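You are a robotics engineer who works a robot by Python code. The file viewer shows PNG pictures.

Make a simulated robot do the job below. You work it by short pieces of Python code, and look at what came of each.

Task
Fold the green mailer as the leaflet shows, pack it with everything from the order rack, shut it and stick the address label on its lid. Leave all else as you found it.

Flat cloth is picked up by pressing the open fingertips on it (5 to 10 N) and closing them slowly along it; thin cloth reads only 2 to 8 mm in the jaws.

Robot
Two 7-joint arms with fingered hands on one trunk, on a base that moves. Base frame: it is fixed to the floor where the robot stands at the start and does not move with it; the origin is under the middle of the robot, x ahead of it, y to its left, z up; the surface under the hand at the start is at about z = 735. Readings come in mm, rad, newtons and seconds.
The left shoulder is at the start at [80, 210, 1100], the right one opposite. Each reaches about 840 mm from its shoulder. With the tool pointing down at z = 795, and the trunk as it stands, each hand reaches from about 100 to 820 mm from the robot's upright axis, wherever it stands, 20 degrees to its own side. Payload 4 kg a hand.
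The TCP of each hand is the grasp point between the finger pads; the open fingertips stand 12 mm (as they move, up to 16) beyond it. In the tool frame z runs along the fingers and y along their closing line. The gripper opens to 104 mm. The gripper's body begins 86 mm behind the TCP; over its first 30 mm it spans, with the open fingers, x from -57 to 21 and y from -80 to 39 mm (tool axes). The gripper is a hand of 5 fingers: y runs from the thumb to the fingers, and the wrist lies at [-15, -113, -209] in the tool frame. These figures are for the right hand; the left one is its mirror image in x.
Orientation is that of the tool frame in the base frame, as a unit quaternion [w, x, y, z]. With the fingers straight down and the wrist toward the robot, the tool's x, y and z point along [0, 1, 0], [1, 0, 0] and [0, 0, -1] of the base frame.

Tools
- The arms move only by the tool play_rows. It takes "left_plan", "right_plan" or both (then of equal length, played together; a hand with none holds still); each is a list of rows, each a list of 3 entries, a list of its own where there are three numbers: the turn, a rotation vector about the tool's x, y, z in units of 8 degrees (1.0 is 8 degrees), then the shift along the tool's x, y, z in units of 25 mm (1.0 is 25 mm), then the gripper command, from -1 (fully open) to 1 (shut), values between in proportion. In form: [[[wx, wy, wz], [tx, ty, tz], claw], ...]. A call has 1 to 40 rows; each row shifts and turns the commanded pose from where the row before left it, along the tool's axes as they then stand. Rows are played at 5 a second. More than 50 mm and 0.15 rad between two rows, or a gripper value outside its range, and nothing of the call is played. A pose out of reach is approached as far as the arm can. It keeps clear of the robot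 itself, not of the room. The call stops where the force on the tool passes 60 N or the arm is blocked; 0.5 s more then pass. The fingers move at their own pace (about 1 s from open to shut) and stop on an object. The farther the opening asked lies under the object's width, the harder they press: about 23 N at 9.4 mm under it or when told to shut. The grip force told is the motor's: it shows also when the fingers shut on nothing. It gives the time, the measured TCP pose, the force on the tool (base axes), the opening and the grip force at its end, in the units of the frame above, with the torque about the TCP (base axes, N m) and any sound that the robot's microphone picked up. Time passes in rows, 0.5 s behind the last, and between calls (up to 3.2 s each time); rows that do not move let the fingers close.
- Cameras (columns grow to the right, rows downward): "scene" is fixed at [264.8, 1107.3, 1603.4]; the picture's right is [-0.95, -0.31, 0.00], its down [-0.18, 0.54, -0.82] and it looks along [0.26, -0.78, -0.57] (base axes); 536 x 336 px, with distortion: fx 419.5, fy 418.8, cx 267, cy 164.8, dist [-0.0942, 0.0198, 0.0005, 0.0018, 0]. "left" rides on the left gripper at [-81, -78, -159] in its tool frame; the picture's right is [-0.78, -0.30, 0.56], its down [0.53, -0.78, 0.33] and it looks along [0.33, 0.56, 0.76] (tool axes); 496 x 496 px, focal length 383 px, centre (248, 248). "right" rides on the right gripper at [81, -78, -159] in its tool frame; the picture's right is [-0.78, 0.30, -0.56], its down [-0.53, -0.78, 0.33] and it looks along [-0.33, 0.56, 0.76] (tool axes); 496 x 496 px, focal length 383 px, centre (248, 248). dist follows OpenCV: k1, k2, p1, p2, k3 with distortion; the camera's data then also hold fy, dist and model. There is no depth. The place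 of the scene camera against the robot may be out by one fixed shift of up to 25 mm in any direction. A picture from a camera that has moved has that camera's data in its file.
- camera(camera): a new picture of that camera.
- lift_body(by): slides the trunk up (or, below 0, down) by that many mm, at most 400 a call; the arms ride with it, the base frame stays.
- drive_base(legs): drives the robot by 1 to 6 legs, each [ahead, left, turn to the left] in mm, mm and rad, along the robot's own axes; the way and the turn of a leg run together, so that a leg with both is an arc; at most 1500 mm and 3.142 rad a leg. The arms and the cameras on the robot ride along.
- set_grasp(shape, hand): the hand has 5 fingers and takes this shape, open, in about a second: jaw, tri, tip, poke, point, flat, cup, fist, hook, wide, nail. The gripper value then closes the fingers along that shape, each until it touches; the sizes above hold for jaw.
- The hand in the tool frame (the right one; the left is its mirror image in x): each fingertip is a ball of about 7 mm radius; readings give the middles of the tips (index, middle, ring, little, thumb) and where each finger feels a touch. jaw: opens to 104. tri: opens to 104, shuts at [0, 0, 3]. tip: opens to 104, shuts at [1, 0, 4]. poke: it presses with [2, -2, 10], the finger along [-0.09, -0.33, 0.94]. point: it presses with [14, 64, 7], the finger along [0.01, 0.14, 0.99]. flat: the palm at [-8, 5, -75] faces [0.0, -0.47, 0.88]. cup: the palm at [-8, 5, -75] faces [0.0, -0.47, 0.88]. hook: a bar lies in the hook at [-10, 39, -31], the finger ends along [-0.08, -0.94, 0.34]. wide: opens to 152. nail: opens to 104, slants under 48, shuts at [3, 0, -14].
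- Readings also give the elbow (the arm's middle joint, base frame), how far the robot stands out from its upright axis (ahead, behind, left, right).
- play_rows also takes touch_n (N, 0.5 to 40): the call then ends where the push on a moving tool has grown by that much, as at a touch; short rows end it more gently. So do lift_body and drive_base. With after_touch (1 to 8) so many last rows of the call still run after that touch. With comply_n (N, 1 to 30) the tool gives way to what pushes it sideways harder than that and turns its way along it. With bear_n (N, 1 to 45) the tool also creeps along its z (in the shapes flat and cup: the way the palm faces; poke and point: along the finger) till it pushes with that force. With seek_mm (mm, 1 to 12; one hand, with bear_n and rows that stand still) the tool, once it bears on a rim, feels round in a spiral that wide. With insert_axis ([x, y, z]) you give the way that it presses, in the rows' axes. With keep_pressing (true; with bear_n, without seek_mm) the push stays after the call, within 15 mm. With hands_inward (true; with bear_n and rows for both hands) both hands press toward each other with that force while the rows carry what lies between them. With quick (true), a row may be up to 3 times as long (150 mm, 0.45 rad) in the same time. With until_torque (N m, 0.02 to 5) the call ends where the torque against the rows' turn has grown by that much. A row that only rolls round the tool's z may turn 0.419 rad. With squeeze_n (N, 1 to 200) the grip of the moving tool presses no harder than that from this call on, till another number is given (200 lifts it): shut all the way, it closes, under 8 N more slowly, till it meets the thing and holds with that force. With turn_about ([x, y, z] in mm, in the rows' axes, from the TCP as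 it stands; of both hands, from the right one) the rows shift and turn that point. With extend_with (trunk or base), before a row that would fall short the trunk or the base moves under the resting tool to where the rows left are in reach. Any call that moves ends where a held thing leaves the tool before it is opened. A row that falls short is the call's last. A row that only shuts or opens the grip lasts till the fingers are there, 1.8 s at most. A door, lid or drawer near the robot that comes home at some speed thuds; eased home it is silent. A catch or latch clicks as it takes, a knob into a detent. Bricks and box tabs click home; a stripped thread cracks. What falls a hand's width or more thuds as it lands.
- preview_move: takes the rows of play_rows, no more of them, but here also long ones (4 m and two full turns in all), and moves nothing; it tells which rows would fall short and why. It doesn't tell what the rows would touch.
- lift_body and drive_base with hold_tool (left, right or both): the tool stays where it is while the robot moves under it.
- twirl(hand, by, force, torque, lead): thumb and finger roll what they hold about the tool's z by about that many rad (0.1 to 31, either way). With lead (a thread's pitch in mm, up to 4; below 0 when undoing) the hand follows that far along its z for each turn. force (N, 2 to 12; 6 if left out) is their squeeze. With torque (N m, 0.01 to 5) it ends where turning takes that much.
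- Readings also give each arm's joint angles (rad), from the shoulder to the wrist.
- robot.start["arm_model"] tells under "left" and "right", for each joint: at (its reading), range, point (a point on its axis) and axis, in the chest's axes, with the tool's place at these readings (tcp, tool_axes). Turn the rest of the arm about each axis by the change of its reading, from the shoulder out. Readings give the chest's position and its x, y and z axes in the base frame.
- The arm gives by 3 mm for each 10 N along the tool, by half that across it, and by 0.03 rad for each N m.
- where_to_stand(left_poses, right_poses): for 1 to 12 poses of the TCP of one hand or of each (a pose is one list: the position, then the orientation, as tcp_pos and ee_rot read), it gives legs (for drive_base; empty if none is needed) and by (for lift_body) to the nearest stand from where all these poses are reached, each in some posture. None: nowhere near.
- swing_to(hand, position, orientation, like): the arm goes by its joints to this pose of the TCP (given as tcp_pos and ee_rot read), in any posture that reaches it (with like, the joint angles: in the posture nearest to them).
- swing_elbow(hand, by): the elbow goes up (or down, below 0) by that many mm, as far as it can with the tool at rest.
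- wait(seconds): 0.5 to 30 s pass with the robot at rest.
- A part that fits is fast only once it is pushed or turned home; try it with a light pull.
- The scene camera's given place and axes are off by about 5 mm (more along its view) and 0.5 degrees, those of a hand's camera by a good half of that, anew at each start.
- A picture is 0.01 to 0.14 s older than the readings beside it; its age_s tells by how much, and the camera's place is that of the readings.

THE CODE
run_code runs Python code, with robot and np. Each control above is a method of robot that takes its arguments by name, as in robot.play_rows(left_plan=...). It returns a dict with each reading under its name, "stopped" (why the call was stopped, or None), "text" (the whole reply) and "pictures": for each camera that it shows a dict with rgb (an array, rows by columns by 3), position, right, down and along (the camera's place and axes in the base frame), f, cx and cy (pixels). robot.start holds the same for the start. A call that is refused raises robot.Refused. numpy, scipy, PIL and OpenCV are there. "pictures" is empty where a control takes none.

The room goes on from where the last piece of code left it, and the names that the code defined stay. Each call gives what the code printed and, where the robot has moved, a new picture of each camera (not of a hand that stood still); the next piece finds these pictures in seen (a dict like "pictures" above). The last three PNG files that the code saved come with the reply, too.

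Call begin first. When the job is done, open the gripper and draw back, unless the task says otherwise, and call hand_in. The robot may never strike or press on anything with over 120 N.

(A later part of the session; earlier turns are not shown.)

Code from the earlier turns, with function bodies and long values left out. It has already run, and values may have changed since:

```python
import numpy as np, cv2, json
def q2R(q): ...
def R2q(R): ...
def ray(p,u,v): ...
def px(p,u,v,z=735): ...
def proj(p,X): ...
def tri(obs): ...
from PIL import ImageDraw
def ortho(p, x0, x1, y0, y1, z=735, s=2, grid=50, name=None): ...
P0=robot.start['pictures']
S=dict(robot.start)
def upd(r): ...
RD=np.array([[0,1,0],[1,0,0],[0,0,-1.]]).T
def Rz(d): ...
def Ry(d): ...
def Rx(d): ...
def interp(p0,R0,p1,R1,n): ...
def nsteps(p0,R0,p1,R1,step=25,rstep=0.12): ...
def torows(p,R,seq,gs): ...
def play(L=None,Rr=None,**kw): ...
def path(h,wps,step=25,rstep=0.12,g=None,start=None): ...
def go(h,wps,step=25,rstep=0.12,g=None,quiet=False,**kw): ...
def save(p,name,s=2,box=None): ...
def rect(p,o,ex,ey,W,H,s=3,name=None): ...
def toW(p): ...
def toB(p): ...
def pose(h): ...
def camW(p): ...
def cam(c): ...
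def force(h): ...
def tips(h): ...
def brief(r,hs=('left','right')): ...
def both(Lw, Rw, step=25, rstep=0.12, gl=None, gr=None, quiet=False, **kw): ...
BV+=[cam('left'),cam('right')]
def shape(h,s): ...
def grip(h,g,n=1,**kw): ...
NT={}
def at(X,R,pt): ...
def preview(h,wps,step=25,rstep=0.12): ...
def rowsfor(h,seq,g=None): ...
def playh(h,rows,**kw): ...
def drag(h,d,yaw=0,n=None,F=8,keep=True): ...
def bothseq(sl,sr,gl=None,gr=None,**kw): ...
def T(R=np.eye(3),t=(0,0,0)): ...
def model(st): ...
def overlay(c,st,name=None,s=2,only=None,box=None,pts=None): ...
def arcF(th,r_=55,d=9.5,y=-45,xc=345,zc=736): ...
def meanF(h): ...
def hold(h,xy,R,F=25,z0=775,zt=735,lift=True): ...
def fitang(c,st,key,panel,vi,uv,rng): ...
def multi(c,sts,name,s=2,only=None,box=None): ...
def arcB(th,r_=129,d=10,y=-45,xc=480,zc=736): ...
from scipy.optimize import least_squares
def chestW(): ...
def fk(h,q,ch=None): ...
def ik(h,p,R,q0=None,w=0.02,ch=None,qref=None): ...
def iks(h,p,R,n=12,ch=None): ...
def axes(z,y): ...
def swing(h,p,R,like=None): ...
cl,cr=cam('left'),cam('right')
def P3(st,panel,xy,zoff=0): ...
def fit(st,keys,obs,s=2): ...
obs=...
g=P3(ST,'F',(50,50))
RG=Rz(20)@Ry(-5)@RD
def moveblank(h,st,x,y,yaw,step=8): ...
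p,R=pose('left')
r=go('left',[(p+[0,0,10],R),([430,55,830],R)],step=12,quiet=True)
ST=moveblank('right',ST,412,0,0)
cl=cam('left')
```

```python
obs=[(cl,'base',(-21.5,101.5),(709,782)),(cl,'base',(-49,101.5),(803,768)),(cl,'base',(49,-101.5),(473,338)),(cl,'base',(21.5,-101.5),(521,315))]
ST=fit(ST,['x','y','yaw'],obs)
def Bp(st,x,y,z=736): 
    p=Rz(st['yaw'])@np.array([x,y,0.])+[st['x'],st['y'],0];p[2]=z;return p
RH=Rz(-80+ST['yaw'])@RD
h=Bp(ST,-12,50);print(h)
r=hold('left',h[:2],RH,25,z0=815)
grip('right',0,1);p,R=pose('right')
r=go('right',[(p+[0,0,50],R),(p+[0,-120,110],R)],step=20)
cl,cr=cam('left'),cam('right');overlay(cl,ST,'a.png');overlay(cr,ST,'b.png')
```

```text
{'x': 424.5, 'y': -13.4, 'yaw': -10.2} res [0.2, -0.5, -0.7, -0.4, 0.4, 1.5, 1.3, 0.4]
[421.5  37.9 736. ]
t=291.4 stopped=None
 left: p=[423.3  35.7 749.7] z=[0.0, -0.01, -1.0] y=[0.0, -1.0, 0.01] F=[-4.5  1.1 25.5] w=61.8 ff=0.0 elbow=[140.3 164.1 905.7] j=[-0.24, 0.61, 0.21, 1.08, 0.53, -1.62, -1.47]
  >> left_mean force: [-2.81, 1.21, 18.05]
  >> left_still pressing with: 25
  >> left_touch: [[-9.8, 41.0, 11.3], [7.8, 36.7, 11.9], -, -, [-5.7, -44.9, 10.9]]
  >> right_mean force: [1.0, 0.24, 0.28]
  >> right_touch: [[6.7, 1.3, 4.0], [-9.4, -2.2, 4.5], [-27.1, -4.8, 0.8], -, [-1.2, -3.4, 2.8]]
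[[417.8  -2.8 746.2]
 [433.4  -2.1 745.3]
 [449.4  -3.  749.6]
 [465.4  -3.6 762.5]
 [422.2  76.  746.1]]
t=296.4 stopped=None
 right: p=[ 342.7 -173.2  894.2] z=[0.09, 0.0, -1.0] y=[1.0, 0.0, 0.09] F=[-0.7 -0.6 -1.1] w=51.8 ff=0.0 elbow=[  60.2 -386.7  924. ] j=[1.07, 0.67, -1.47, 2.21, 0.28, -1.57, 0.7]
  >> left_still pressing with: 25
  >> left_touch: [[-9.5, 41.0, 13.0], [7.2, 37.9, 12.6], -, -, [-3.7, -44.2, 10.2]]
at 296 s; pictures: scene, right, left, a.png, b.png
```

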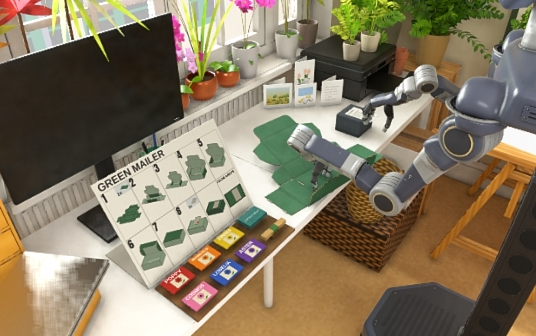

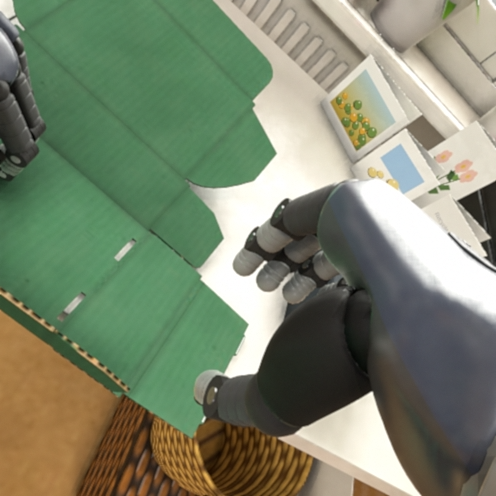

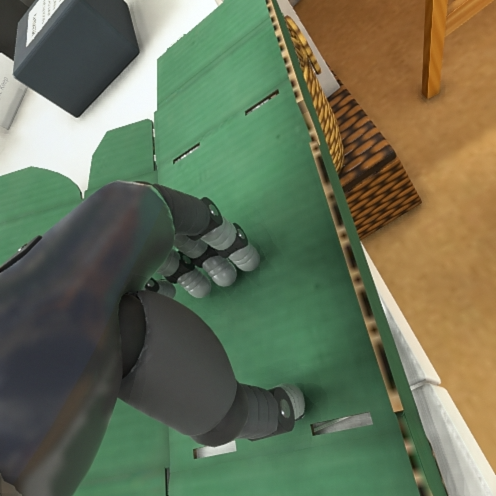

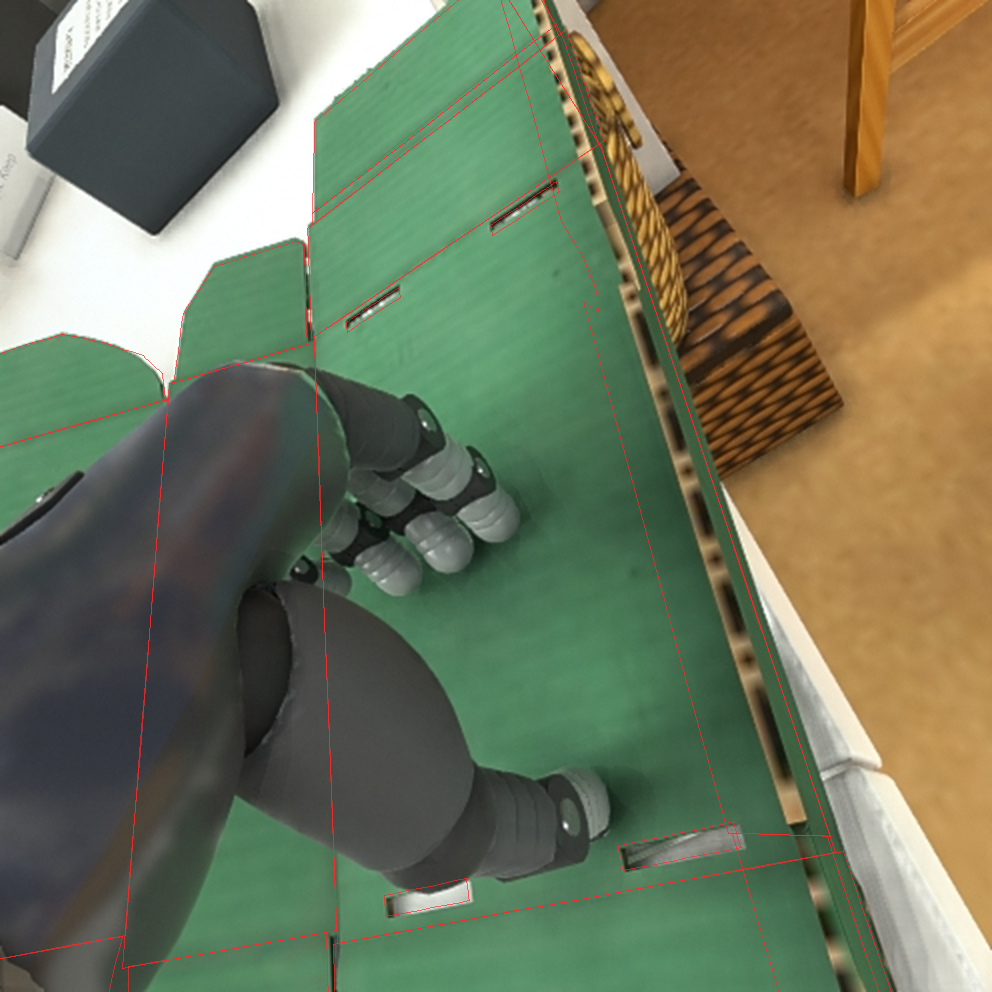

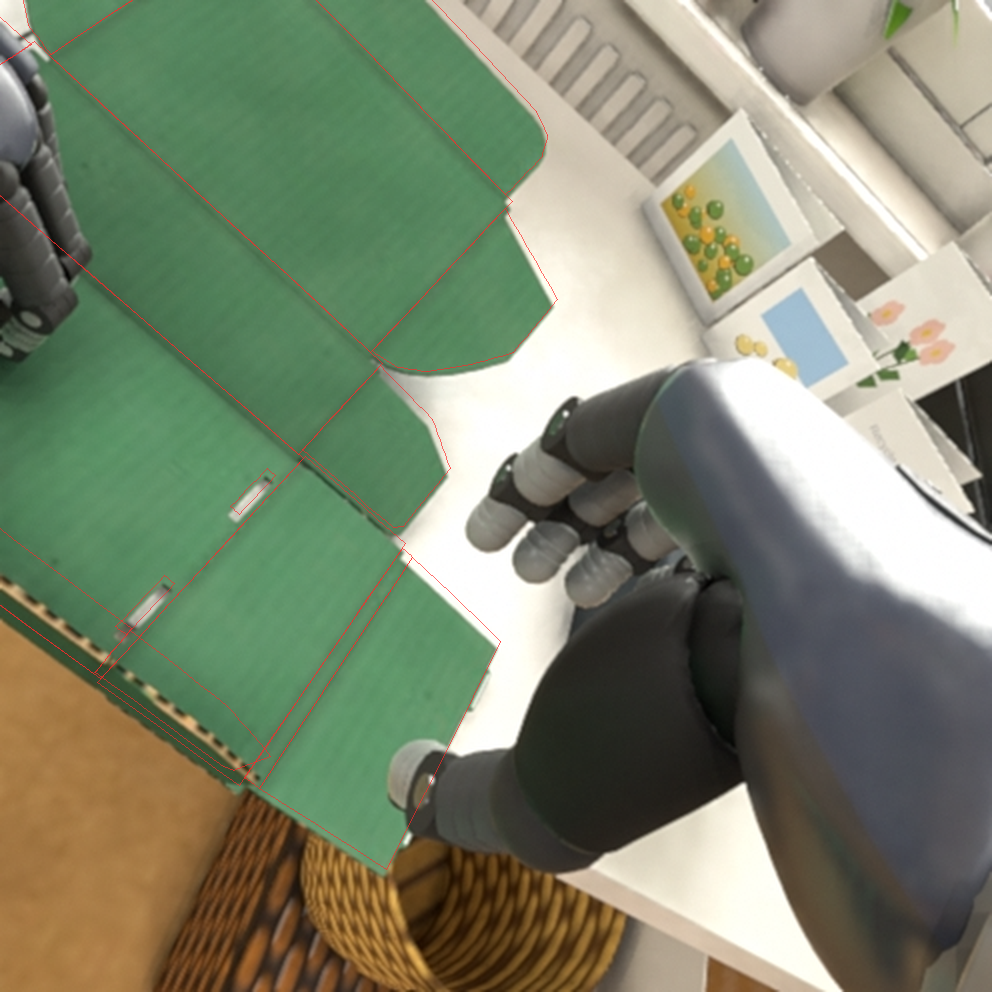

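```python
ST.update(x=423.5,y=-13,F=80,B=21)
grip('right',-1,2)
def strad(th,roll=None,r_=150,y=-85,d=9.5,st=None,yw=0):
    st=st or ST
    F=model(dict(st,B=th))[0]['B'];X=(F@np.array([r_,y,-d,1.]))[:3]
    F2=model(dict(st,B=th if roll is None else roll))[0]['B'][:3,:3]
    Rs=axes(F2[:,1],-F2[:,2])@Rx(yw)
    return at(X,Rs,[6,58,3])
q=None
for th,ro,y,d in[(21,35,-175,16),(21,35,-85,16),(45,50,-85,9.5),(70,70,-85,9.5),(90,80,-85,9.5)]:
    p,R=strad(th,ro,y=y,d=d);print(th,p);iks('right',p,R,6)
p,R=strad(21,35,y=-175,d=16)
w=[([470,-230,900],Rz(30)@Ry(-25)@RD),(p+[0,0,50],R),(p,R),strad(21,35,d=16),strad(45,50),strad(70,70),strad(90,80)]
preview('right',w)
```

```text
21 [ 563.8 -219.1  818.9]
  q [0.54, 0.84, -0.45, 0.55, 1.44, -1.22, 0.8] elbow [ 164.9 -329.8  949.5] wrist [ 450.6 -411.3  903.2] margin 0.52
  q [0.66, 0.92, -0.95, 0.55, -1.28, 1.1, -2.36] elbow [ 160.9 -367.8  971.5] wrist [ 450.6 -411.2  903.3] margin 0.52
21 [ 579.7 -130.5  818.9]
  q [0.36, 0.77, -0.37, 0.65, 1.34, -1.09, 0.92] elbow [ 169.5 -289.4  935.6] wrist [ 466.6 -322.7  903.2] margin 0.62
  q [0.53, 0.87, -0.97, 0.65, -1.32, 0.93, -2.22] elbow [ 172.  -340.1  961.8] wrist [ 466.5 -322.6  903.3] margin 0.62
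45 [ 537.3 -122.9  868. ]
  q [0.55, 0.56, -0.56, 1.11, 1.36, -1.0, 0.91] elbow [ 106.2 -299.7  900.3] wrist [ 405.3 -311.7  929.5] margin 1.01
  q [0.79, 0.71, -1.07, 1.11, -1.47, 0.8, -2.22] elbow [ 108.3 -359.4  929.2] wrist [ 405.2 -311.6  929.5] margin 0.78
70 [ 477.5 -112.1  887.9]
  q [0.55, 0.27, -0.39, 1.4, 1.36, -0.98, 0.53] elbow [  36.5 -252.5  868.7] wrist [ 330.5 -298.3  912.6] margin 1.03
  q [0.94, 0.37, -0.96, 1.4, -1.61, 0.82, -2.59] elbow [  31.6 -301.7  878.7] wrist [ 330.4 -298.2  912.7] margin 0.41
90 [ 426.  -102.9  890.2]
  q [0.43, 0.06, -0.19, 1.55, 1.43, -1.01, 0.26] elbow [ -13.8 -217.1  862.2] wrist [ 276.4 -288.5  895.1] margin 1.00
  q [1.19, 1.05, -2.12, 1.55, 0.72, 0.39, 1.95] elbow [  70.9 -466.7 1023.4] wrist [ 276.4 -288.5  895.2] margin 0.45
  q [-1.66, -0.34, 1.59, 1.55, 1.76, -0.7, 0.25] elbow [ -22.9 -313.7  879.5] wrist [ 276.3 -288.5  895.1] margin 0.21
  q [0.76, 0.07, -0.55, 1.55, -1.69, 0.98, -2.88] elbow [ -15.7 -224.5  862.4] wrist [ 276.4 -288.4  895.2] margin 0.12
every row is in reach
at 302 s; pictures: scene, right
```

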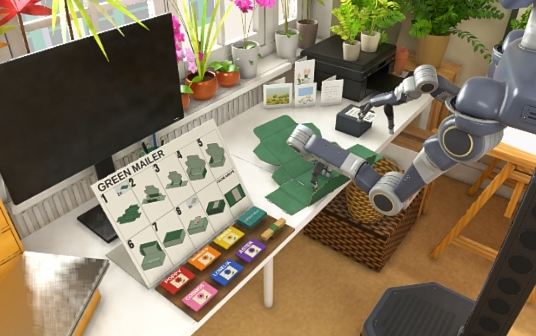

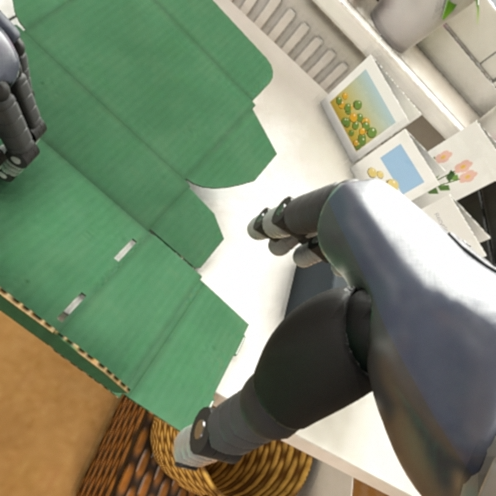

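```python
print(px(cl,152/2,235/2),px(cl,278/2,103/2))
r0=camW(P0['right'])
print(tri([(cl,27/2,152/2),(r0,150,182),(BV[1],206,287)]))
zt=tri([(cl,27/2,152/2),(r0,150,182),(BV[1],206,287)])[0][2]
for uv in[(150,182),(229,280),(43,245),(140,358),(142,212),(202,285),(96,376),(20,293)]:print(uv,px(r0,*uv,z=zt))
save(r0,'a.png',4,(0,160,260,400))
```

```text
[ 568.8 -310.2  735. ] [ 460.  -309.6  735. ]
(array([ 565. , -307.2,  805.9]), [np.float64(1.7178599511549795), np.float64(0.6740688819849947), np.float64(1.4320466840094246)])
(150, 182) [ 564.7 -307.9  805.9]
(229, 280) [ 561.5 -422.8  805.9]
(43, 245) [ 456.9 -305.3  805.9]
(140, 358) [ 453.5 -414.4  805.9]
(142, 212) [ 537.9 -325.8  805.9]
(202, 285) [ 535.9 -408.1  805.9]
(96, 376) [ 423.1 -401.   805.9]
(20, 293) [ 424.1 -324.3  805.9]
at 302 s; pictures: a.png
```

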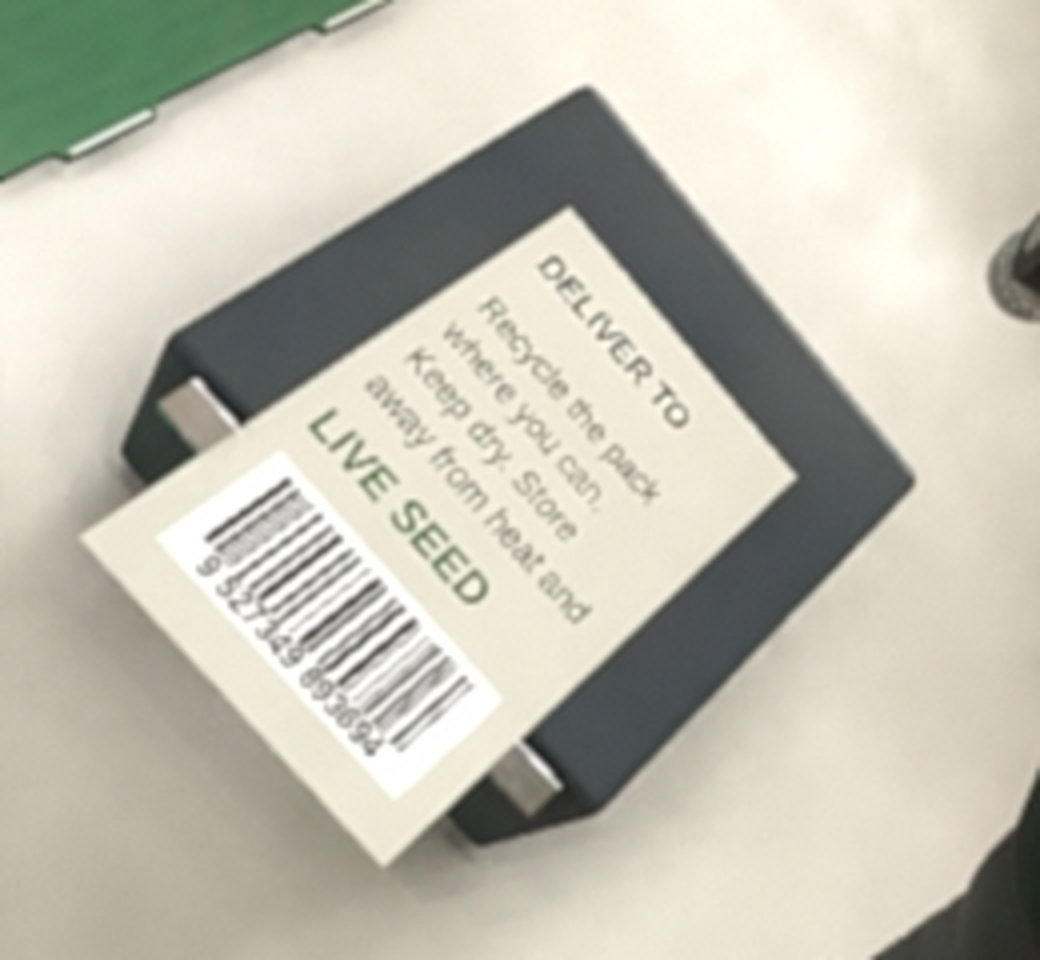

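```python
MCP=np.array([[7,36,-82],[-11,39,-79],[-28,35,-82],[-44,28,-88.]])
def handsph(h,ft=None):
    ft=np.array(S[h+'_fingertips'] if ft is None else ft,float).copy()
    if h=='left':ft[:,0]*=-1
    o=[]
    def cap(a,b,ra,rb,n,name):
        for f in np.linspace(0,1,n):o.append((a+(b-a)*f,ra+(rb-ra)*f,name))
    def knee(a,b,l1,l2,sg):
        d=b-a;L=np.linalg.norm(d);u=d/L;L=min(L,l1+l2-1e-3);x=(l1*l1-l2*l2+L*L)/(2*L);hh=np.sqrt(max(l1*l1-x*x,0))
        n=np.array([0,u[2],-u[1]])*sg;n/=np.linalg.norm(n);return a+u*x+n*hh
    for i,nm in enumerate(('index','middle','ring','little')):
        sc=[1,1.03,1,.86][i];L=np.linalg.norm(ft[i]-MCP[i]);l2=(38 if L>70*sc else 35)*sc
        k=knee(MCP[i],ft[i],51*sc,l2,1);cap(MCP[i],k,10.5,10,6,nm+'1');dip=knee(k,ft[i],25*sc,13.5*sc,1);cap(k,dip,10,9.5,3,nm+'2');cap(dip,ft[i],9,8.3,3,nm+'3')
    c=np.array([5,-24,-92.]);k=knee(c,ft[4],48,52 if ft[4][2]>-3 else 42,-1);cap(c,k,17,13,5,'thumb1');ip=knee(k,ft[4],34,19,-1);cap(k,ip,11,10,4,'thumb2');cap(ip,ft[4],9,8.5,3,'thumb3')
    a=np.array([0,28,-88.]);d=np.array([0,-.76,-.65])
    for x in(4,-18,-40):cap(a+[x,0,0],a+[(x-15)/2 if x>0 else x*.8,0,0]+d*75,16,19,5,'palm')
    cap(a+[-15,0,0]+d*95,np.array([-15,-113,-209.]),31,46,4,'wrist')
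    cap(np.array([81,-80,-165.]),np.array([20,-75,-175.]),20,10,4,'camera')
    C=np.array([x[0] for x in o]);
    if h=='left':C[:,0]*=-1
    return C,np.array([x[1] for x in o]),[x[2] for x in o]
def worldsph(h,p,R,ft=None,q=None):
    C,r,n=handsph(h,ft);C=p+C@R.T
    if q is not None:
        pts=fk(h,q)[2];fa=np.linspace(pts[5],pts[3],7);C=np.vstack([C,fa]);r=np.r_[r,[44]*6,55];n=n+['forearm']*7
    return C,r,n
def dpoly(C,F,poly):
    L=(C-F[:3,3])@F[:3,:3];P_=np.array(poly,float);xy=L[:,:2];dm=np.full(len(C),1e9);ins=np.zeros(len(C),bool)
    for a,b in zip(P_,np.roll(P_,-1,0)):
        e=b-a;t=np.clip((xy-a)@e/(e@e),0,1);dm=np.minimum(dm,np.linalg.norm(xy-a-t[:,None]*e,axis=1))
        if a[1]!=b[1]:ins^=((a[1]>xy[:,1])!=(b[1]>xy[:,1]))&(xy[:,0]<a[0]+(xy[:,1]-a[1])*e[0]/e[1])
    dm[ins]=0;return np.hypot(dm,L[:,2])
def dbox(C,lo,hi): return np.linalg.norm(np.maximum(0,np.maximum(np.array(lo)-C,C-np.array(hi))),axis=1)
def clear(h,p,R,st=None,ft=None,q=None,other=None,lim=8,skip=(),pr=True,tag=''):
    C,r,n=worldsph(h,p,R,ft,q);D={}
    D['table']=dbox(C,[362,-2000,700],[1000,2000,735]);D['disp']=dbox(C,[455,-422,735],[568,-306,807]);D['label']=dbox(C,[422,-408,803],[540,-323,809])
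    D['rack']=dbox(C,[365,277,735],[520,720,765])
    D['leaflet']=np.minimum(dpoly(C,T(np.array([[.49,0,-.87],[0,1,0],[.87,0,.49]]),(522,0,735)),[(0,267),(310,267),(310,700),(0,700)]),dbox(C,[560,267,735],[700,700,790]))
    if st is not None:
        F,W,Pn=model(st)
        for k in F:
            if k not in skip:D[k]=dpoly(C,F[k],Pn[k])-0.8
    if other is not None:
        C2,r2,n2=other;D['otherhand']=(np.linalg.norm(C[:,None]-C2[None],axis=2)-r2[None]).min(1)
    out=[]
    for k,d in D.items():
        d=d-r
        seen_=set()
        for i in np.argsort(d)[:12]:
            if d[i]<lim and n[i] not in seen_ and len(seen_)<3:out.append((k,n[i],round(float(d[i]))));seen_.add(n[i])
    if pr:print(tag,' '.join(f'{a}/{b}:{c}' for a,b,c in out) or 'clear')
    return out
def cursph(h): return worldsph(h,*pose(h),q=S[h+'_joint angles'])
def showsph(c,sp,name,s=2):
    I=overlay(c,None,s=s);d=ImageDraw.Draw(I,'RGBA');C,r,n=sp;dep=(C-c['position'])@c['along'];uv=(proj(c,C)+.5)*s
    for (u,v),rr,z in zip(uv,r,dep):
        if z>30:k=rr*c['f']/z*s;d.ellipse([u-k,v-k,u+k,v+k],outline=(255,0,0,130))
    I.save(name)
c_,ps,ft=NT[-1];showsph(c_,worldsph('right',*ps,ft),'a.png',3)
c_,ps,ft=NT[0.7];showsph(c_,worldsph('right',*ps,ft),'b.png',3)
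def check(h,wps,sts,ft=None,oth=True,n=3,lim=8,skip=()):
    p,R=pose(h);q=S[h+'_joint angles'];o=cursph('left' if h=='right' else 'right') if oth is True else oth
    for i,w in enumerate(wps):
        st=sts[i] if isinstance(sts,list) else sts;p1=np.array(w[0],float);R1=w[1] if len(w)>1 and w[1] is not None else R;res={}
        for j,(a,B) in enumerate(interp(p,R,p1,R1,n)):
            s_=ik(h,a,B,q,qref=np.array(q));q=s_[0]
            if isinstance(sts,list) and j<n-1 and i>0 and sts[i]!=sts[i-1]:continue
            for k,m,d in clear(h,a,B,st,ft,q,o,lim,skip,False):res[k+'/'+m]=min(d,res.get(k+'/'+m,99))
        print(i,p1,'err %.0f mar %.2f'%(s_[1],s_[4]),' '.join(f'{k}:{d}' for k,d in res.items()) or 'clear');p,R=p1,R1
check('right',w,[ST]*4+[dict(ST,B=a) for a in(45,70,90)])
```

```text
0 [ 470. -230.  900.] err 0 mar 0.87 clear
1 [ 563.8 -219.1  868.9] err 0 mar 0.70 disp/palm:0 disp/little1:4 disp/ring1:8
2 [ 563.8 -219.1  818.9] err 0 mar 0.52 disp/palm:-18 disp/little1:-7 disp/ring1:-4 label/palm:-16 table/little2:4 table/little3:4 table/ring2:7 label/wrist:6
3 [ 579.7 -130.5  818.9] err 0 mar 0.62 table/little2:4 table/little3:4 table/ring2:7 disp/palm:-14 label/palm:-2 label/wrist:6 DR/index3:7 DR/index2:0 DR/index1:-10 lid/index2:7 lid/index3:7 DR/middle1:-3
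4 [ 537.3 -122.9  868. ] err 0 mar 0.99 lid/index2:1 lid/index3:1 lid/middle3:3 DR/index1:-10 DR/middle1:-8 DR/ring1:-8
5 [ 477.5 -112.1  887.9] err 0 mar 1.05 lid/index2:1 lid/index3:1 lid/middle3:2 DR/index1:-10 DR/little2:-10 DR/little1:-10
6 [ 426.  -102.9  890.2] err 0 mar 1.01 lid/ring3:-4 lid/ring2:-1 lid/middle3:-1 DR/ring1:-10 DR/index1:-10 DR/middle1:-10
at 302 s; pictures: a.png, b.png
```

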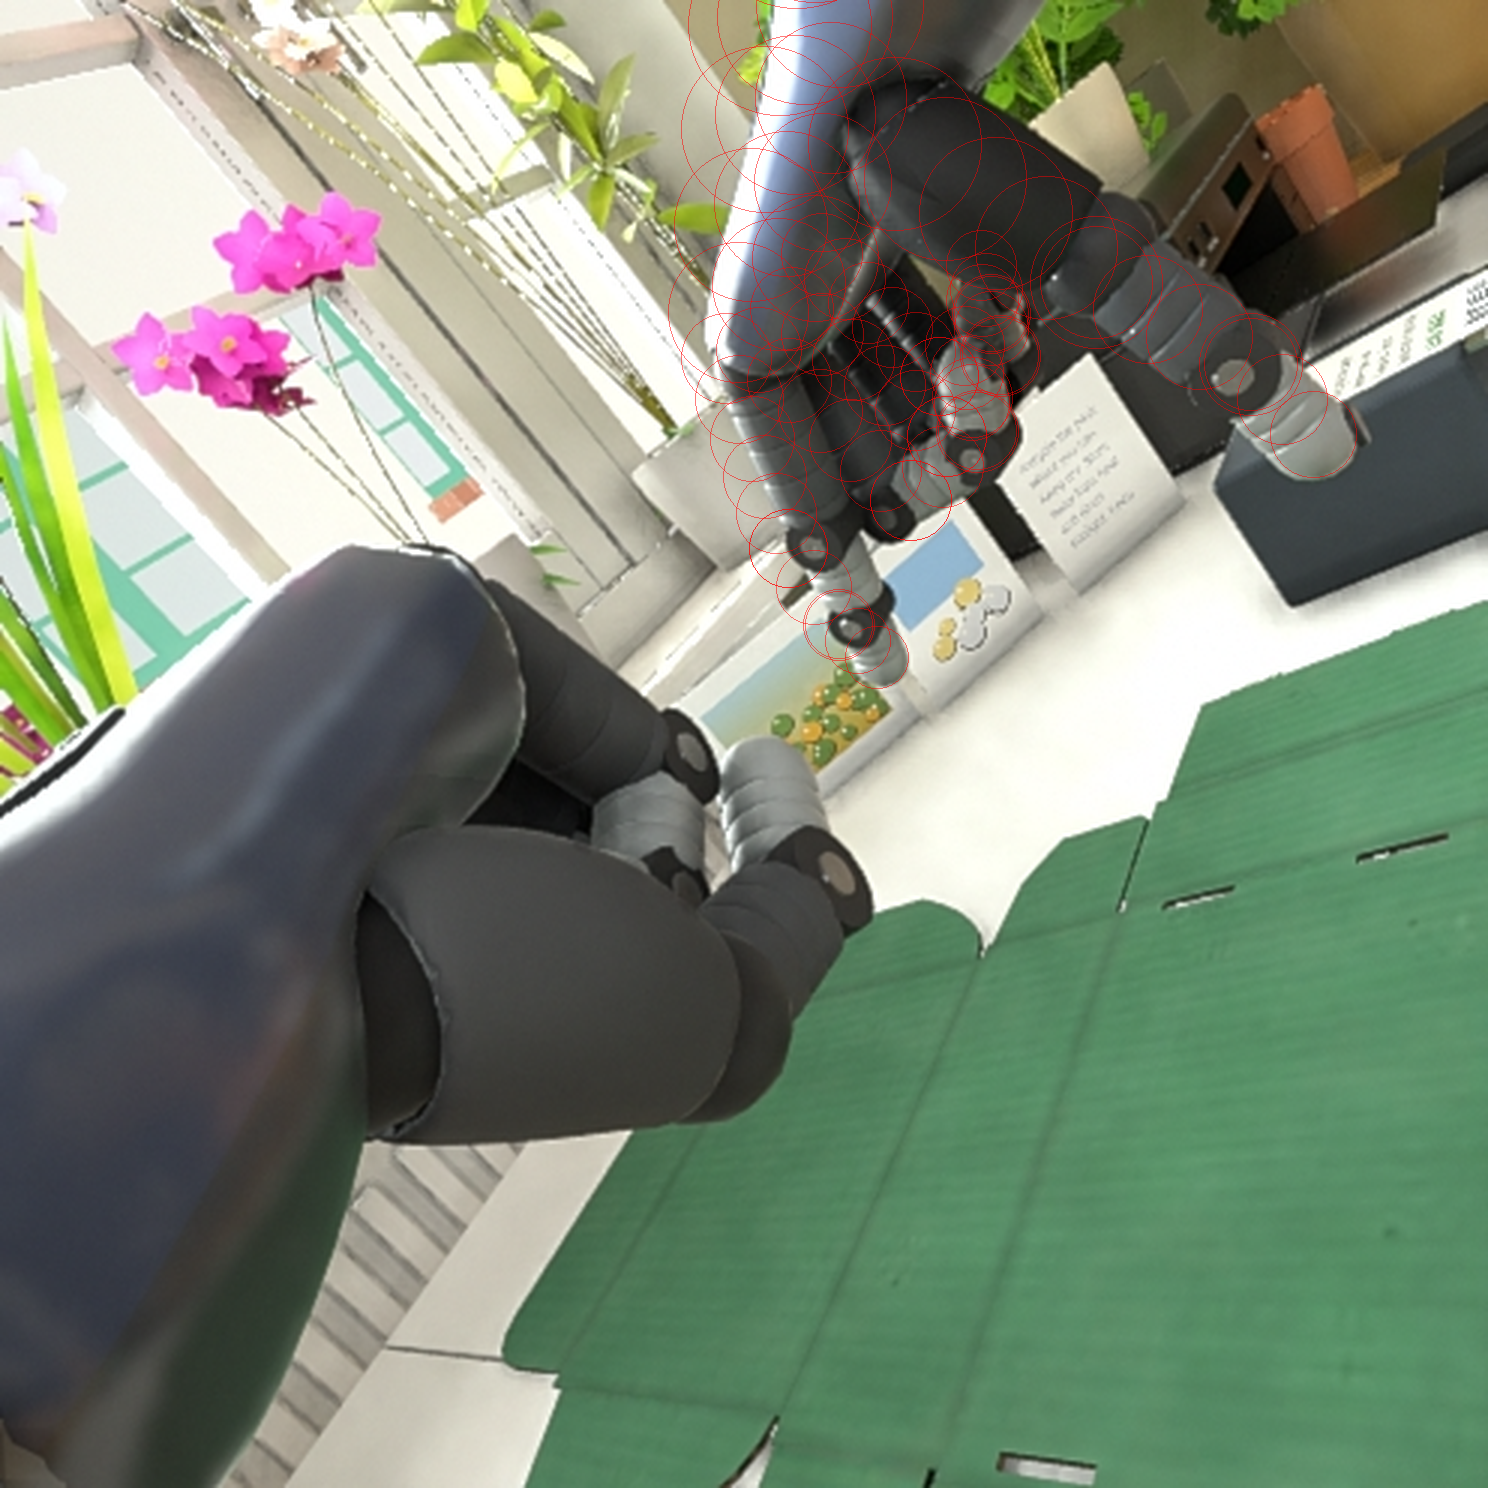

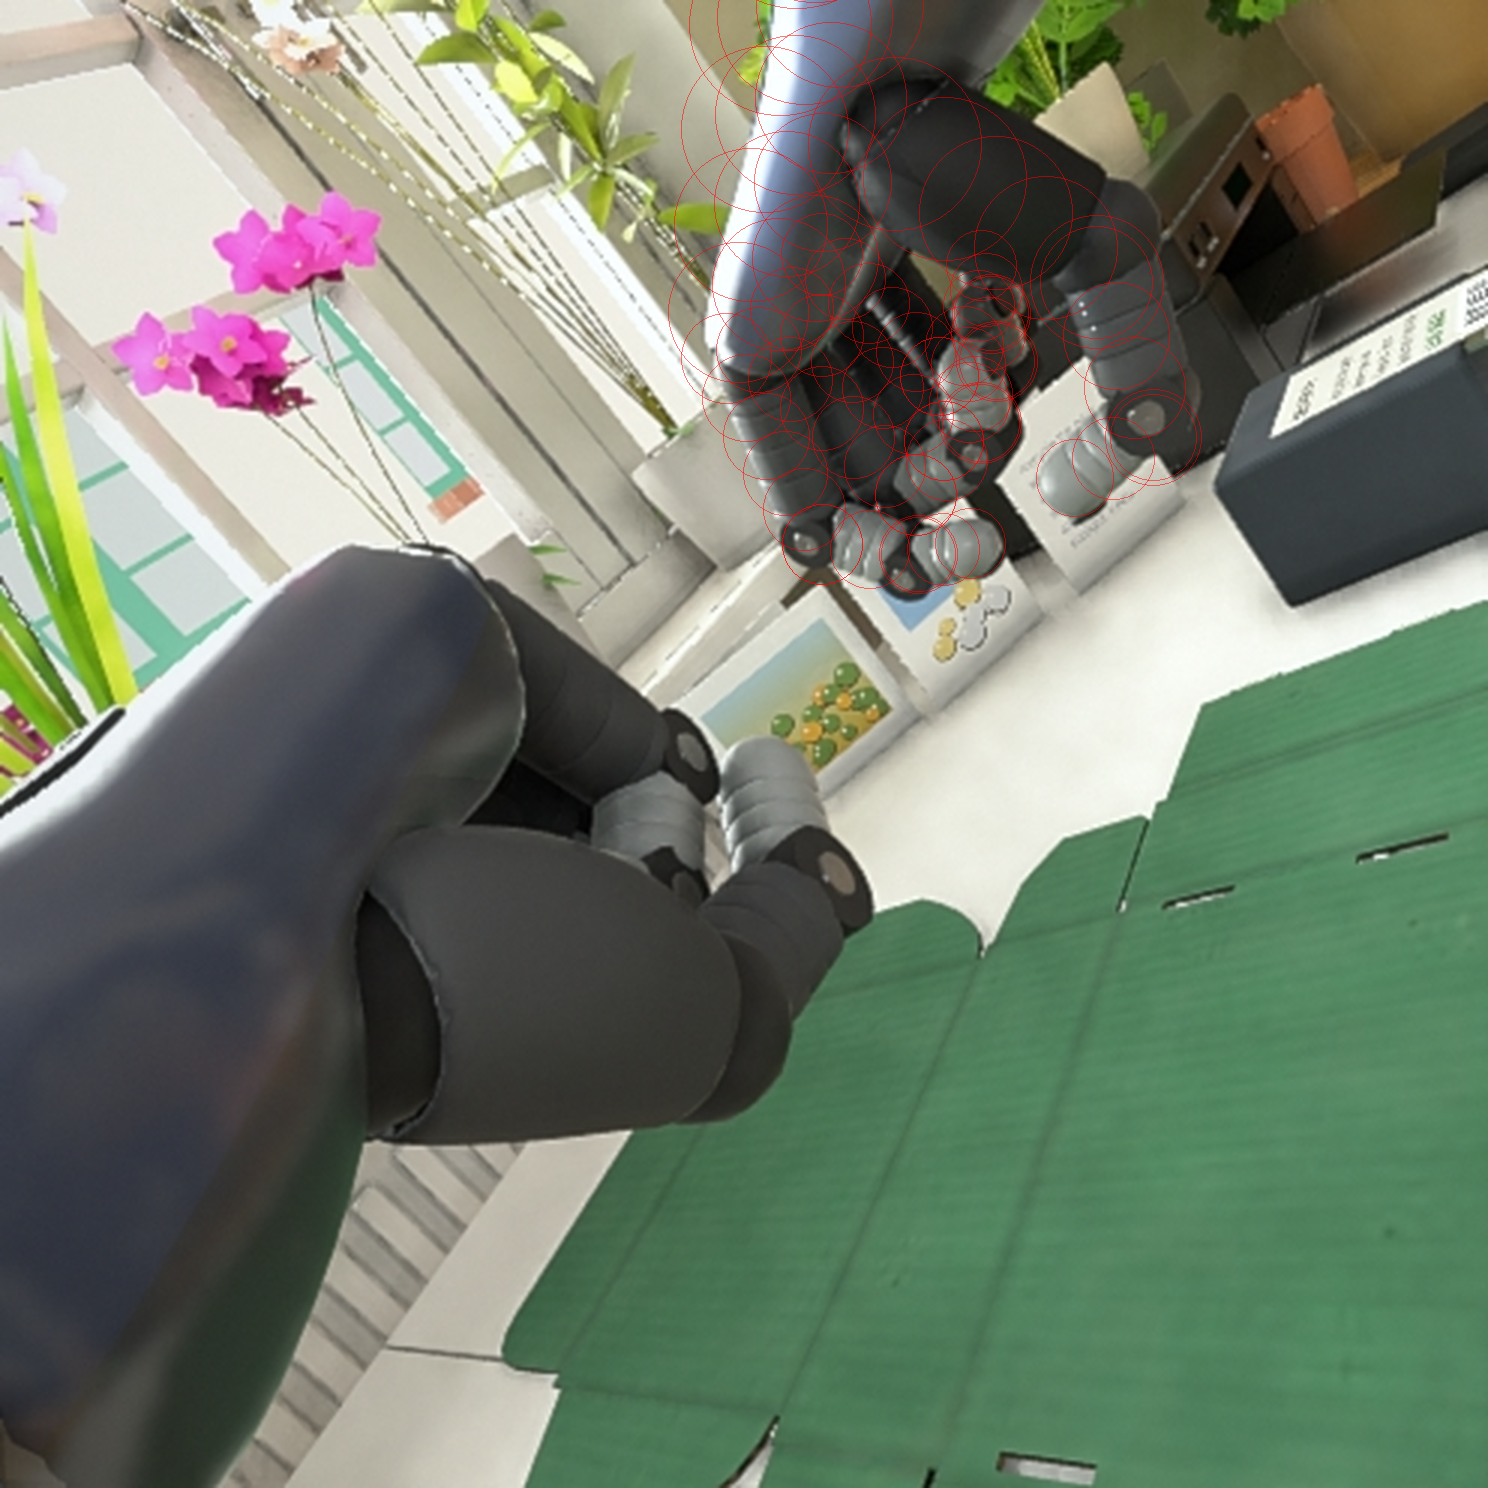

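```python
shape('right','nail');grip('right',-0.15,3);TB=np.array(S['right_fingertips'][4]);print(TB)
def hookB(th,roll=None,r_=146,y=-141,d=9.5,st=None,pit=33):
    st=st or ST
    F=model(dict(st,B=th))[0]['B'];X=(F@np.array([r_,y,-d,1.]))[:3]
    F2=model(dict(st,B=th if roll is None else roll))[0]['B'][:3,:3];a,n=F2[:,1],F2[:,2];s_,c_=np.sin(np.radians(pit)),np.cos(np.radians(pit))
    return at(X,axes(s_*a-c_*n,c_*a+s_*n),TB)
w=[([480,-200,900],Rz(45)@Ry(-25)@RD),hookB(21,35,y=-172,d=-40),hookB(21,35,y=-172,d=16),hookB(21,35,d=16),hookB(45,50),hookB(70,70),hookB(92,85),hookB(115,100),hookB(135,110)]
check('right',w,[ST]*4+[dict(ST,B=a) for a in(45,70,92,115,135)])
preview('right',w)
for a in(85,90,95,100):clear('left',*pose('left'),dict(ST,B=a),q=S['left_joint angles'],skip=('base',),lim=15,tag=a)
```

```text
[ -0.1 -38.1  -6.6]
0 [ 480. -200.  900.] err 0 mar 0.89 clear
1 [ 576.6 -179.2  838.1] err 0 mar 0.47 clear
2 [ 596.4 -182.8  785.8] err 5 mar 0.00 label/camera:-9 disp/camera:-9
3 [ 601.9 -152.2  785.8] err 4 mar 0.00 disp/camera:-9 label/camera:-1 DR/thumb3:7 DR/thumb2:1 DR/thumb1:7
4 [ 567.4 -146.   842.2] err 0 mar 0.52 DR/thumb2:-1 DR/thumb3:0
5 [ 514.6 -136.5  875.1] err 0 mar 0.31 DR/thumb2:-1 DR/thumb3:0
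6 [ 460.2 -126.7  883.5] err 0 mar 0.03 DR/thumb2:-1 DR/thumb3:0
7 [ 403.8 -116.6  869.6] err 18 mar 0.00 DR/thumb2:-1 DR/thumb3:0
8 [ 361.7 -109.   840.7] err 34 mar 0.00 DR/thumb2:-1 DR/thumb3:0
right hand would fall short: row 3, 4, 8, 9 (row 3: joint 4 at its end (1 is at the shoulder); short by 10.0 mm and 0.0 rad; another posture of the arm reaches the last pose; with extend_with the robot looks for a place from which the rows are in reach)
85 table/middle3:3 table/thumb3:3 table/index3:3 SL/thumb3:14
90 table/middle3:3 table/thumb3:3 table/index3:3 SL/thumb3:14
95 table/middle3:3 table/thumb3:3 table/index3:3 B/little1:12 B/little2:12 B/little3:14 lid/palm:7 lid/little1:8 lid/little2:12 SL/thumb3:14
100 table/middle3:3 table/thumb3:3 table/index3:3 B/little1:6 B/little2:6 B/little3:10 lid/palm:-3 lid/little1:-1 lid/little2:6 tuck/wrist:12 DL/wrist:7 DL/palm:8 SL/thumb3:14
at 304 s; pictures: scene, right, left
```

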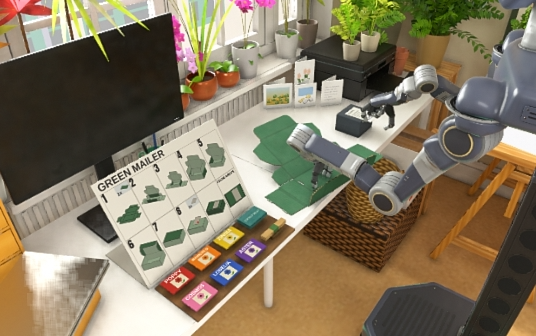

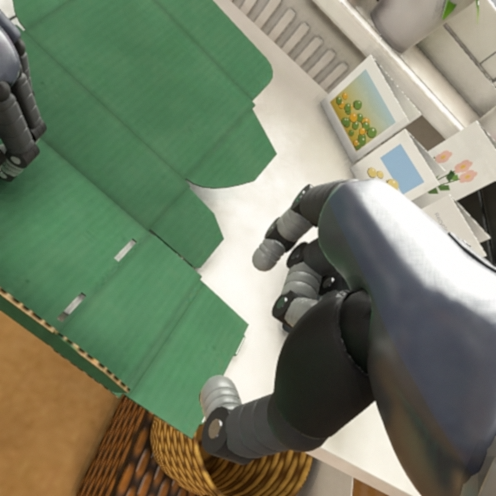

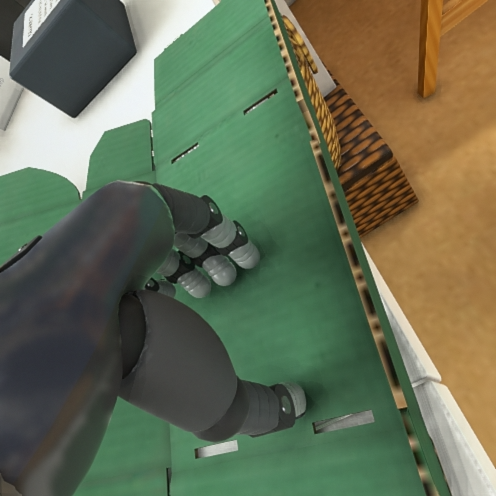

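```python
def hookB(th,roll=None,psi=0,r_=146,y=-141,d=9.5,st=None,pit=33):
    st=st or ST
    F=model(dict(st,B=th))[0]['B'];X=(F@np.array([r_,y,-d,1.]))[:3]
    F2=model(dict(st,B=th if roll is None else roll))[0]['B'][:3,:3];e,a,n=F2.T;s_,c_=np.sin(np.radians(pit)),np.cos(np.radians(pit))
    a=np.cos(np.radians(psi))*a+np.sin(np.radians(psi))*e
    return at(X,axes(s_*a-c_*n,c_*a+s_*n),TB)
w=[([480,-200,900],Rz(45)@Ry(-25)@RD),hookB(21,10,25,y=-172,d=-40),hookB(21,10,25,y=-172,d=16),hookB(21,10,25,d=16),hookB(45,30,20),hookB(70,50,5),hookB(92,65,-10),hookB(115,85,-25),hookB(135,100,-35)]
check('right',w,[ST]*4+[dict(ST,B=a) for a in(45,70,92,115,135)])
preview('right',w)
for x in w[-3:]:iks('right',*x,8);print()
```

```text
0 [ 480. -200.  900.] err 0 mar 0.89 clear
1 [ 596.6 -186.1  843.2] err 0 mar 0.66 clear
2 [ 616.4 -189.7  791. ] err 0 mar 0.20 clear
3 [ 621.8 -159.2  791. ] err 0 mar 0.24 DR/thumb3:6 DR/thumb2:-3 DR/thumb1:8
4 [ 581.4 -150.7  851.7] err 0 mar 0.84 DR/thumb2:-3 DR/thumb3:0
5 [ 519.1 -137.5  882. ] err 0 mar 0.74 DR/thumb2:-2 DR/thumb3:0
6 [ 458.8 -127.1  883. ] err 0 mar 0.60 DR/thumb2:-1 DR/thumb3:0
7 [ 401.7 -119.7  858.6] err 0 mar 0.24 DR/thumb2:-2 DR/thumb3:0 DR/thumb1:5
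8 [ 363.4 -115.9  823.2] err 0 mar 0.12 F/index2:-7 F/index3:-6 DR/thumb2:-2 DR/thumb3:0 DR/thumb1:2
every row is in reach
  q [1.06, 0.62, -1.2, 1.5, -1.43, 1.07, 0.73] elbow [  54.1 -369.9  914.8] wrist [ 342.6 -312.7  977.3] margin 0.81
  q [-0.31, 1.6, 2.34, 1.5, -0.83, -1.82, 2.55] elbow [ 268.7 -109.2 1185.9] wrist [ 342.7 -312.7  977.3] margin 0.19
  q [0.92, 0.49, -0.92, 1.5, 1.55, -1.22, -2.41] elbow [  54.5 -327.9  892.9] wrist [ 342.7 -312.8  977.3] margin 0.60

  q [1.34, 0.95, -1.88, 1.78, -1.35, 0.55, 0.48] elbow [  24.7 -458.7  992.8] wrist [ 266.6 -281.4  970.1] margin 0.52
  q [0.94, 0.11, -0.76, 1.78, -2.02, 1.39, 0.36] elbow [ -11.1 -237.9  863.1] wrist [ 266.5 -281.4  970.1] margin 0.62
  q [-0.52, 1.52, 2.32, 1.78, -0.66, -1.81, 2.04] elbow [ 241.3  -52.1 1162.9] wrist [ 266.6 -281.4  970. ] margin 0.20
  q [1.06, 0.13, -0.89, 1.78, 1.13, -1.37, -2.77] elbow [ -12.2 -244.5  863.8] wrist [ 266.7 -281.5  970.1] margin 0.23

  q [1.28, 1.14, -2.29, 1.9, 0.04, -0.07, -1.14] elbow [  51.6 -485.  1050.5] wrist [ 201.9 -252.1  933.7] margin 0.28
  q [-0.85, -0.32, 0.8, 1.9, -2.05, 0.97, 0.13] elbow [ -92.7 -284.   881.8] wrist [ 201.8 -252.1  933.6] margin 0.66
  q [1.44, 0.97, -2.21, 1.9, -1.97, 0.23, 0.71] elbow [   3.7 -467.5 1002.8] wrist [ 201.8 -252.1  933.6] margin 0.36
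  q [-1.87, -1.15, 0.84, 1.9, 2.86, 0.07, 2.34] elbow [  55.1 -485.4 1053.4] wrist [ 201.1 -252.   932.3] margin 0.00
  q [1.19, -0.31, -0.8, 1.9, 0.83, -1.41, 2.94] elbow [ -63.8 -121.1  881.3] wrist [ 201.8 -252.2  933.6] margin 0.06
  q [-1.3, -0.56, 1.0, 1.9, 1.2, -0.69, -2.84] elbow [ -72.9 -372.9  915.2] wrist [ 201.9 -252.1  933.7] margin 0.16
at 304 s; pictures: scene
```

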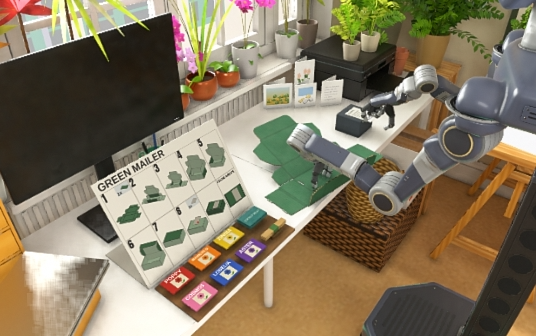

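```python
r=go('right',w[:2],step=25,quiet=True)
r=go('right',w[2:4],step=8,touch_n=4)
c=cam('right');overlay(c,ST,'a.png',1.5)
if not r['stopped']:
    HK=lambda t,**k:hookB(t,np.interp(t,[21,45,70,92,115,135],[10,30,50,65,85,100]),np.interp(t,[21,45,70,92,115,135],[25,20,5,-10,-20,-20]),**k)
    r=go('right',[HK(t) for t in(28,36,45)],step=10,quiet=True);print(meanF('right'),r.get('right_touch'))
    overlay(cam('right'),dict(ST,B=42),'b.png',1.5)
```

```text
t=311.6 stopped=None
 right: p=[ 620.8 -160.2  790. ] z=[0.46, 0.42, -0.78] y=[0.38, 0.7, 0.6] F=[ 0.2 -0.5  0.1] w=59.6 ff=0.1 elbow=[ 208.3 -313.3  981.3] j=[0.36, 0.96, -0.76, 0.33, 2.13, -0.98, -1.99]
  >> left_still pressing with: 25
  >> left_touch: [-, [7.9, 38.2, 11.4], -, -, [-4.1, -43.8, 10.9]]
[ 0.3 -0.3 -0.6] [None, None, None, None, [0.0, -44.1, -22.1]]
at 315 s; pictures: scene, right, a.png, b.png
```

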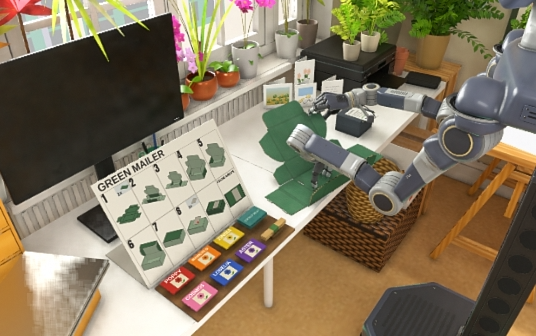

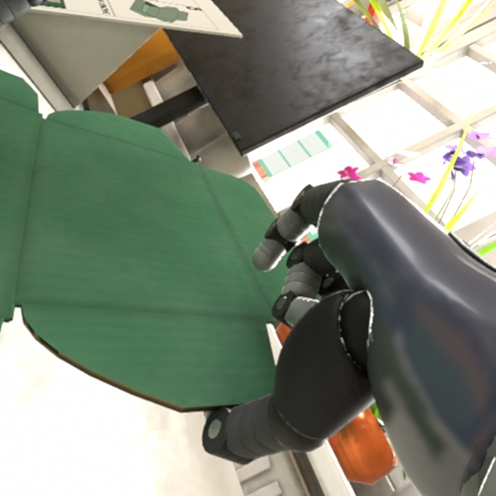

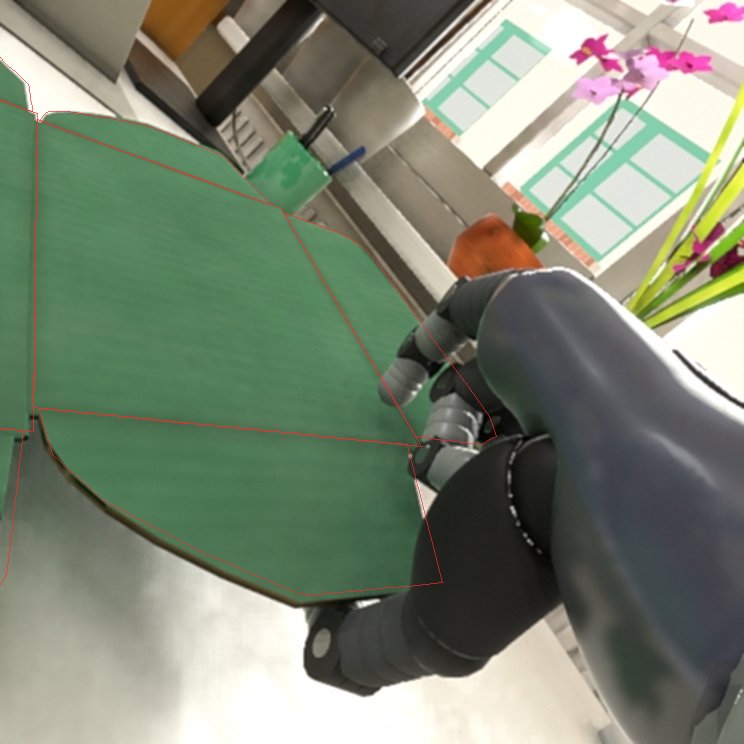

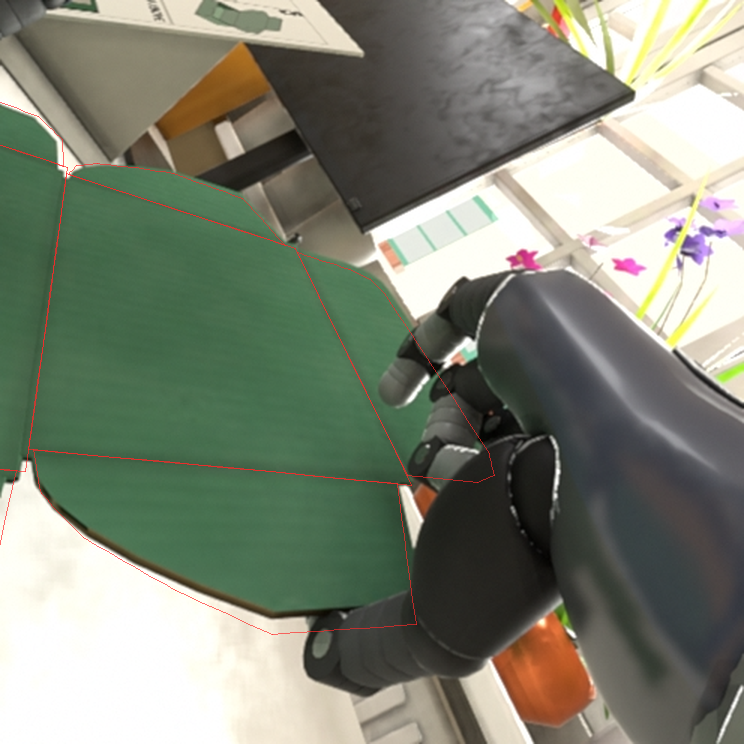

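```python
r=go('right',[HK(t,y=-143) for t in(55,65,75,85,95)],step=12,quiet=True);print(meanF('right'),r.get('right_touch'),force('left'))
overlay(cam('right'),dict(ST,B=90),'a.png',1.5)
r=go('right',[HK(t,y=-143) for t in(85,75,65,55)],step=12);print(meanF('right'),r.get('right_touch'))
multi(cam('right'),[dict(ST,B=a) for a in(50,55,60)],'b.png',1.5)
```

```text
[ 1.6 -0.2 -0.2] [None, None, None, None, [2.1, -33.1, -10.3]] [-4.2  1.8 23.8]
t=322.2 stopped=None
 right: p=[ 558.1 -147.7  868. ] z=[0.7, 0.41, -0.58] y=[-0.03, 0.83, 0.55] F=[ 0.3  0.5 -0.4] w=59.3 ff=0.0 elbow=[ 126.3 -351.4  930.4] j=[0.7, 0.73, -0.9, 1.02, 1.99, -0.97, -2.17]
  >> left_still pressing with: 25
  >> left_touch: [-, [8.3, 38.4, 11.9], -, -, [-4.8, -44.3, 12.3]]
[-0.1  0.1 -0. ] None
at 323 s; pictures: scene, right, a.png, b.png
```

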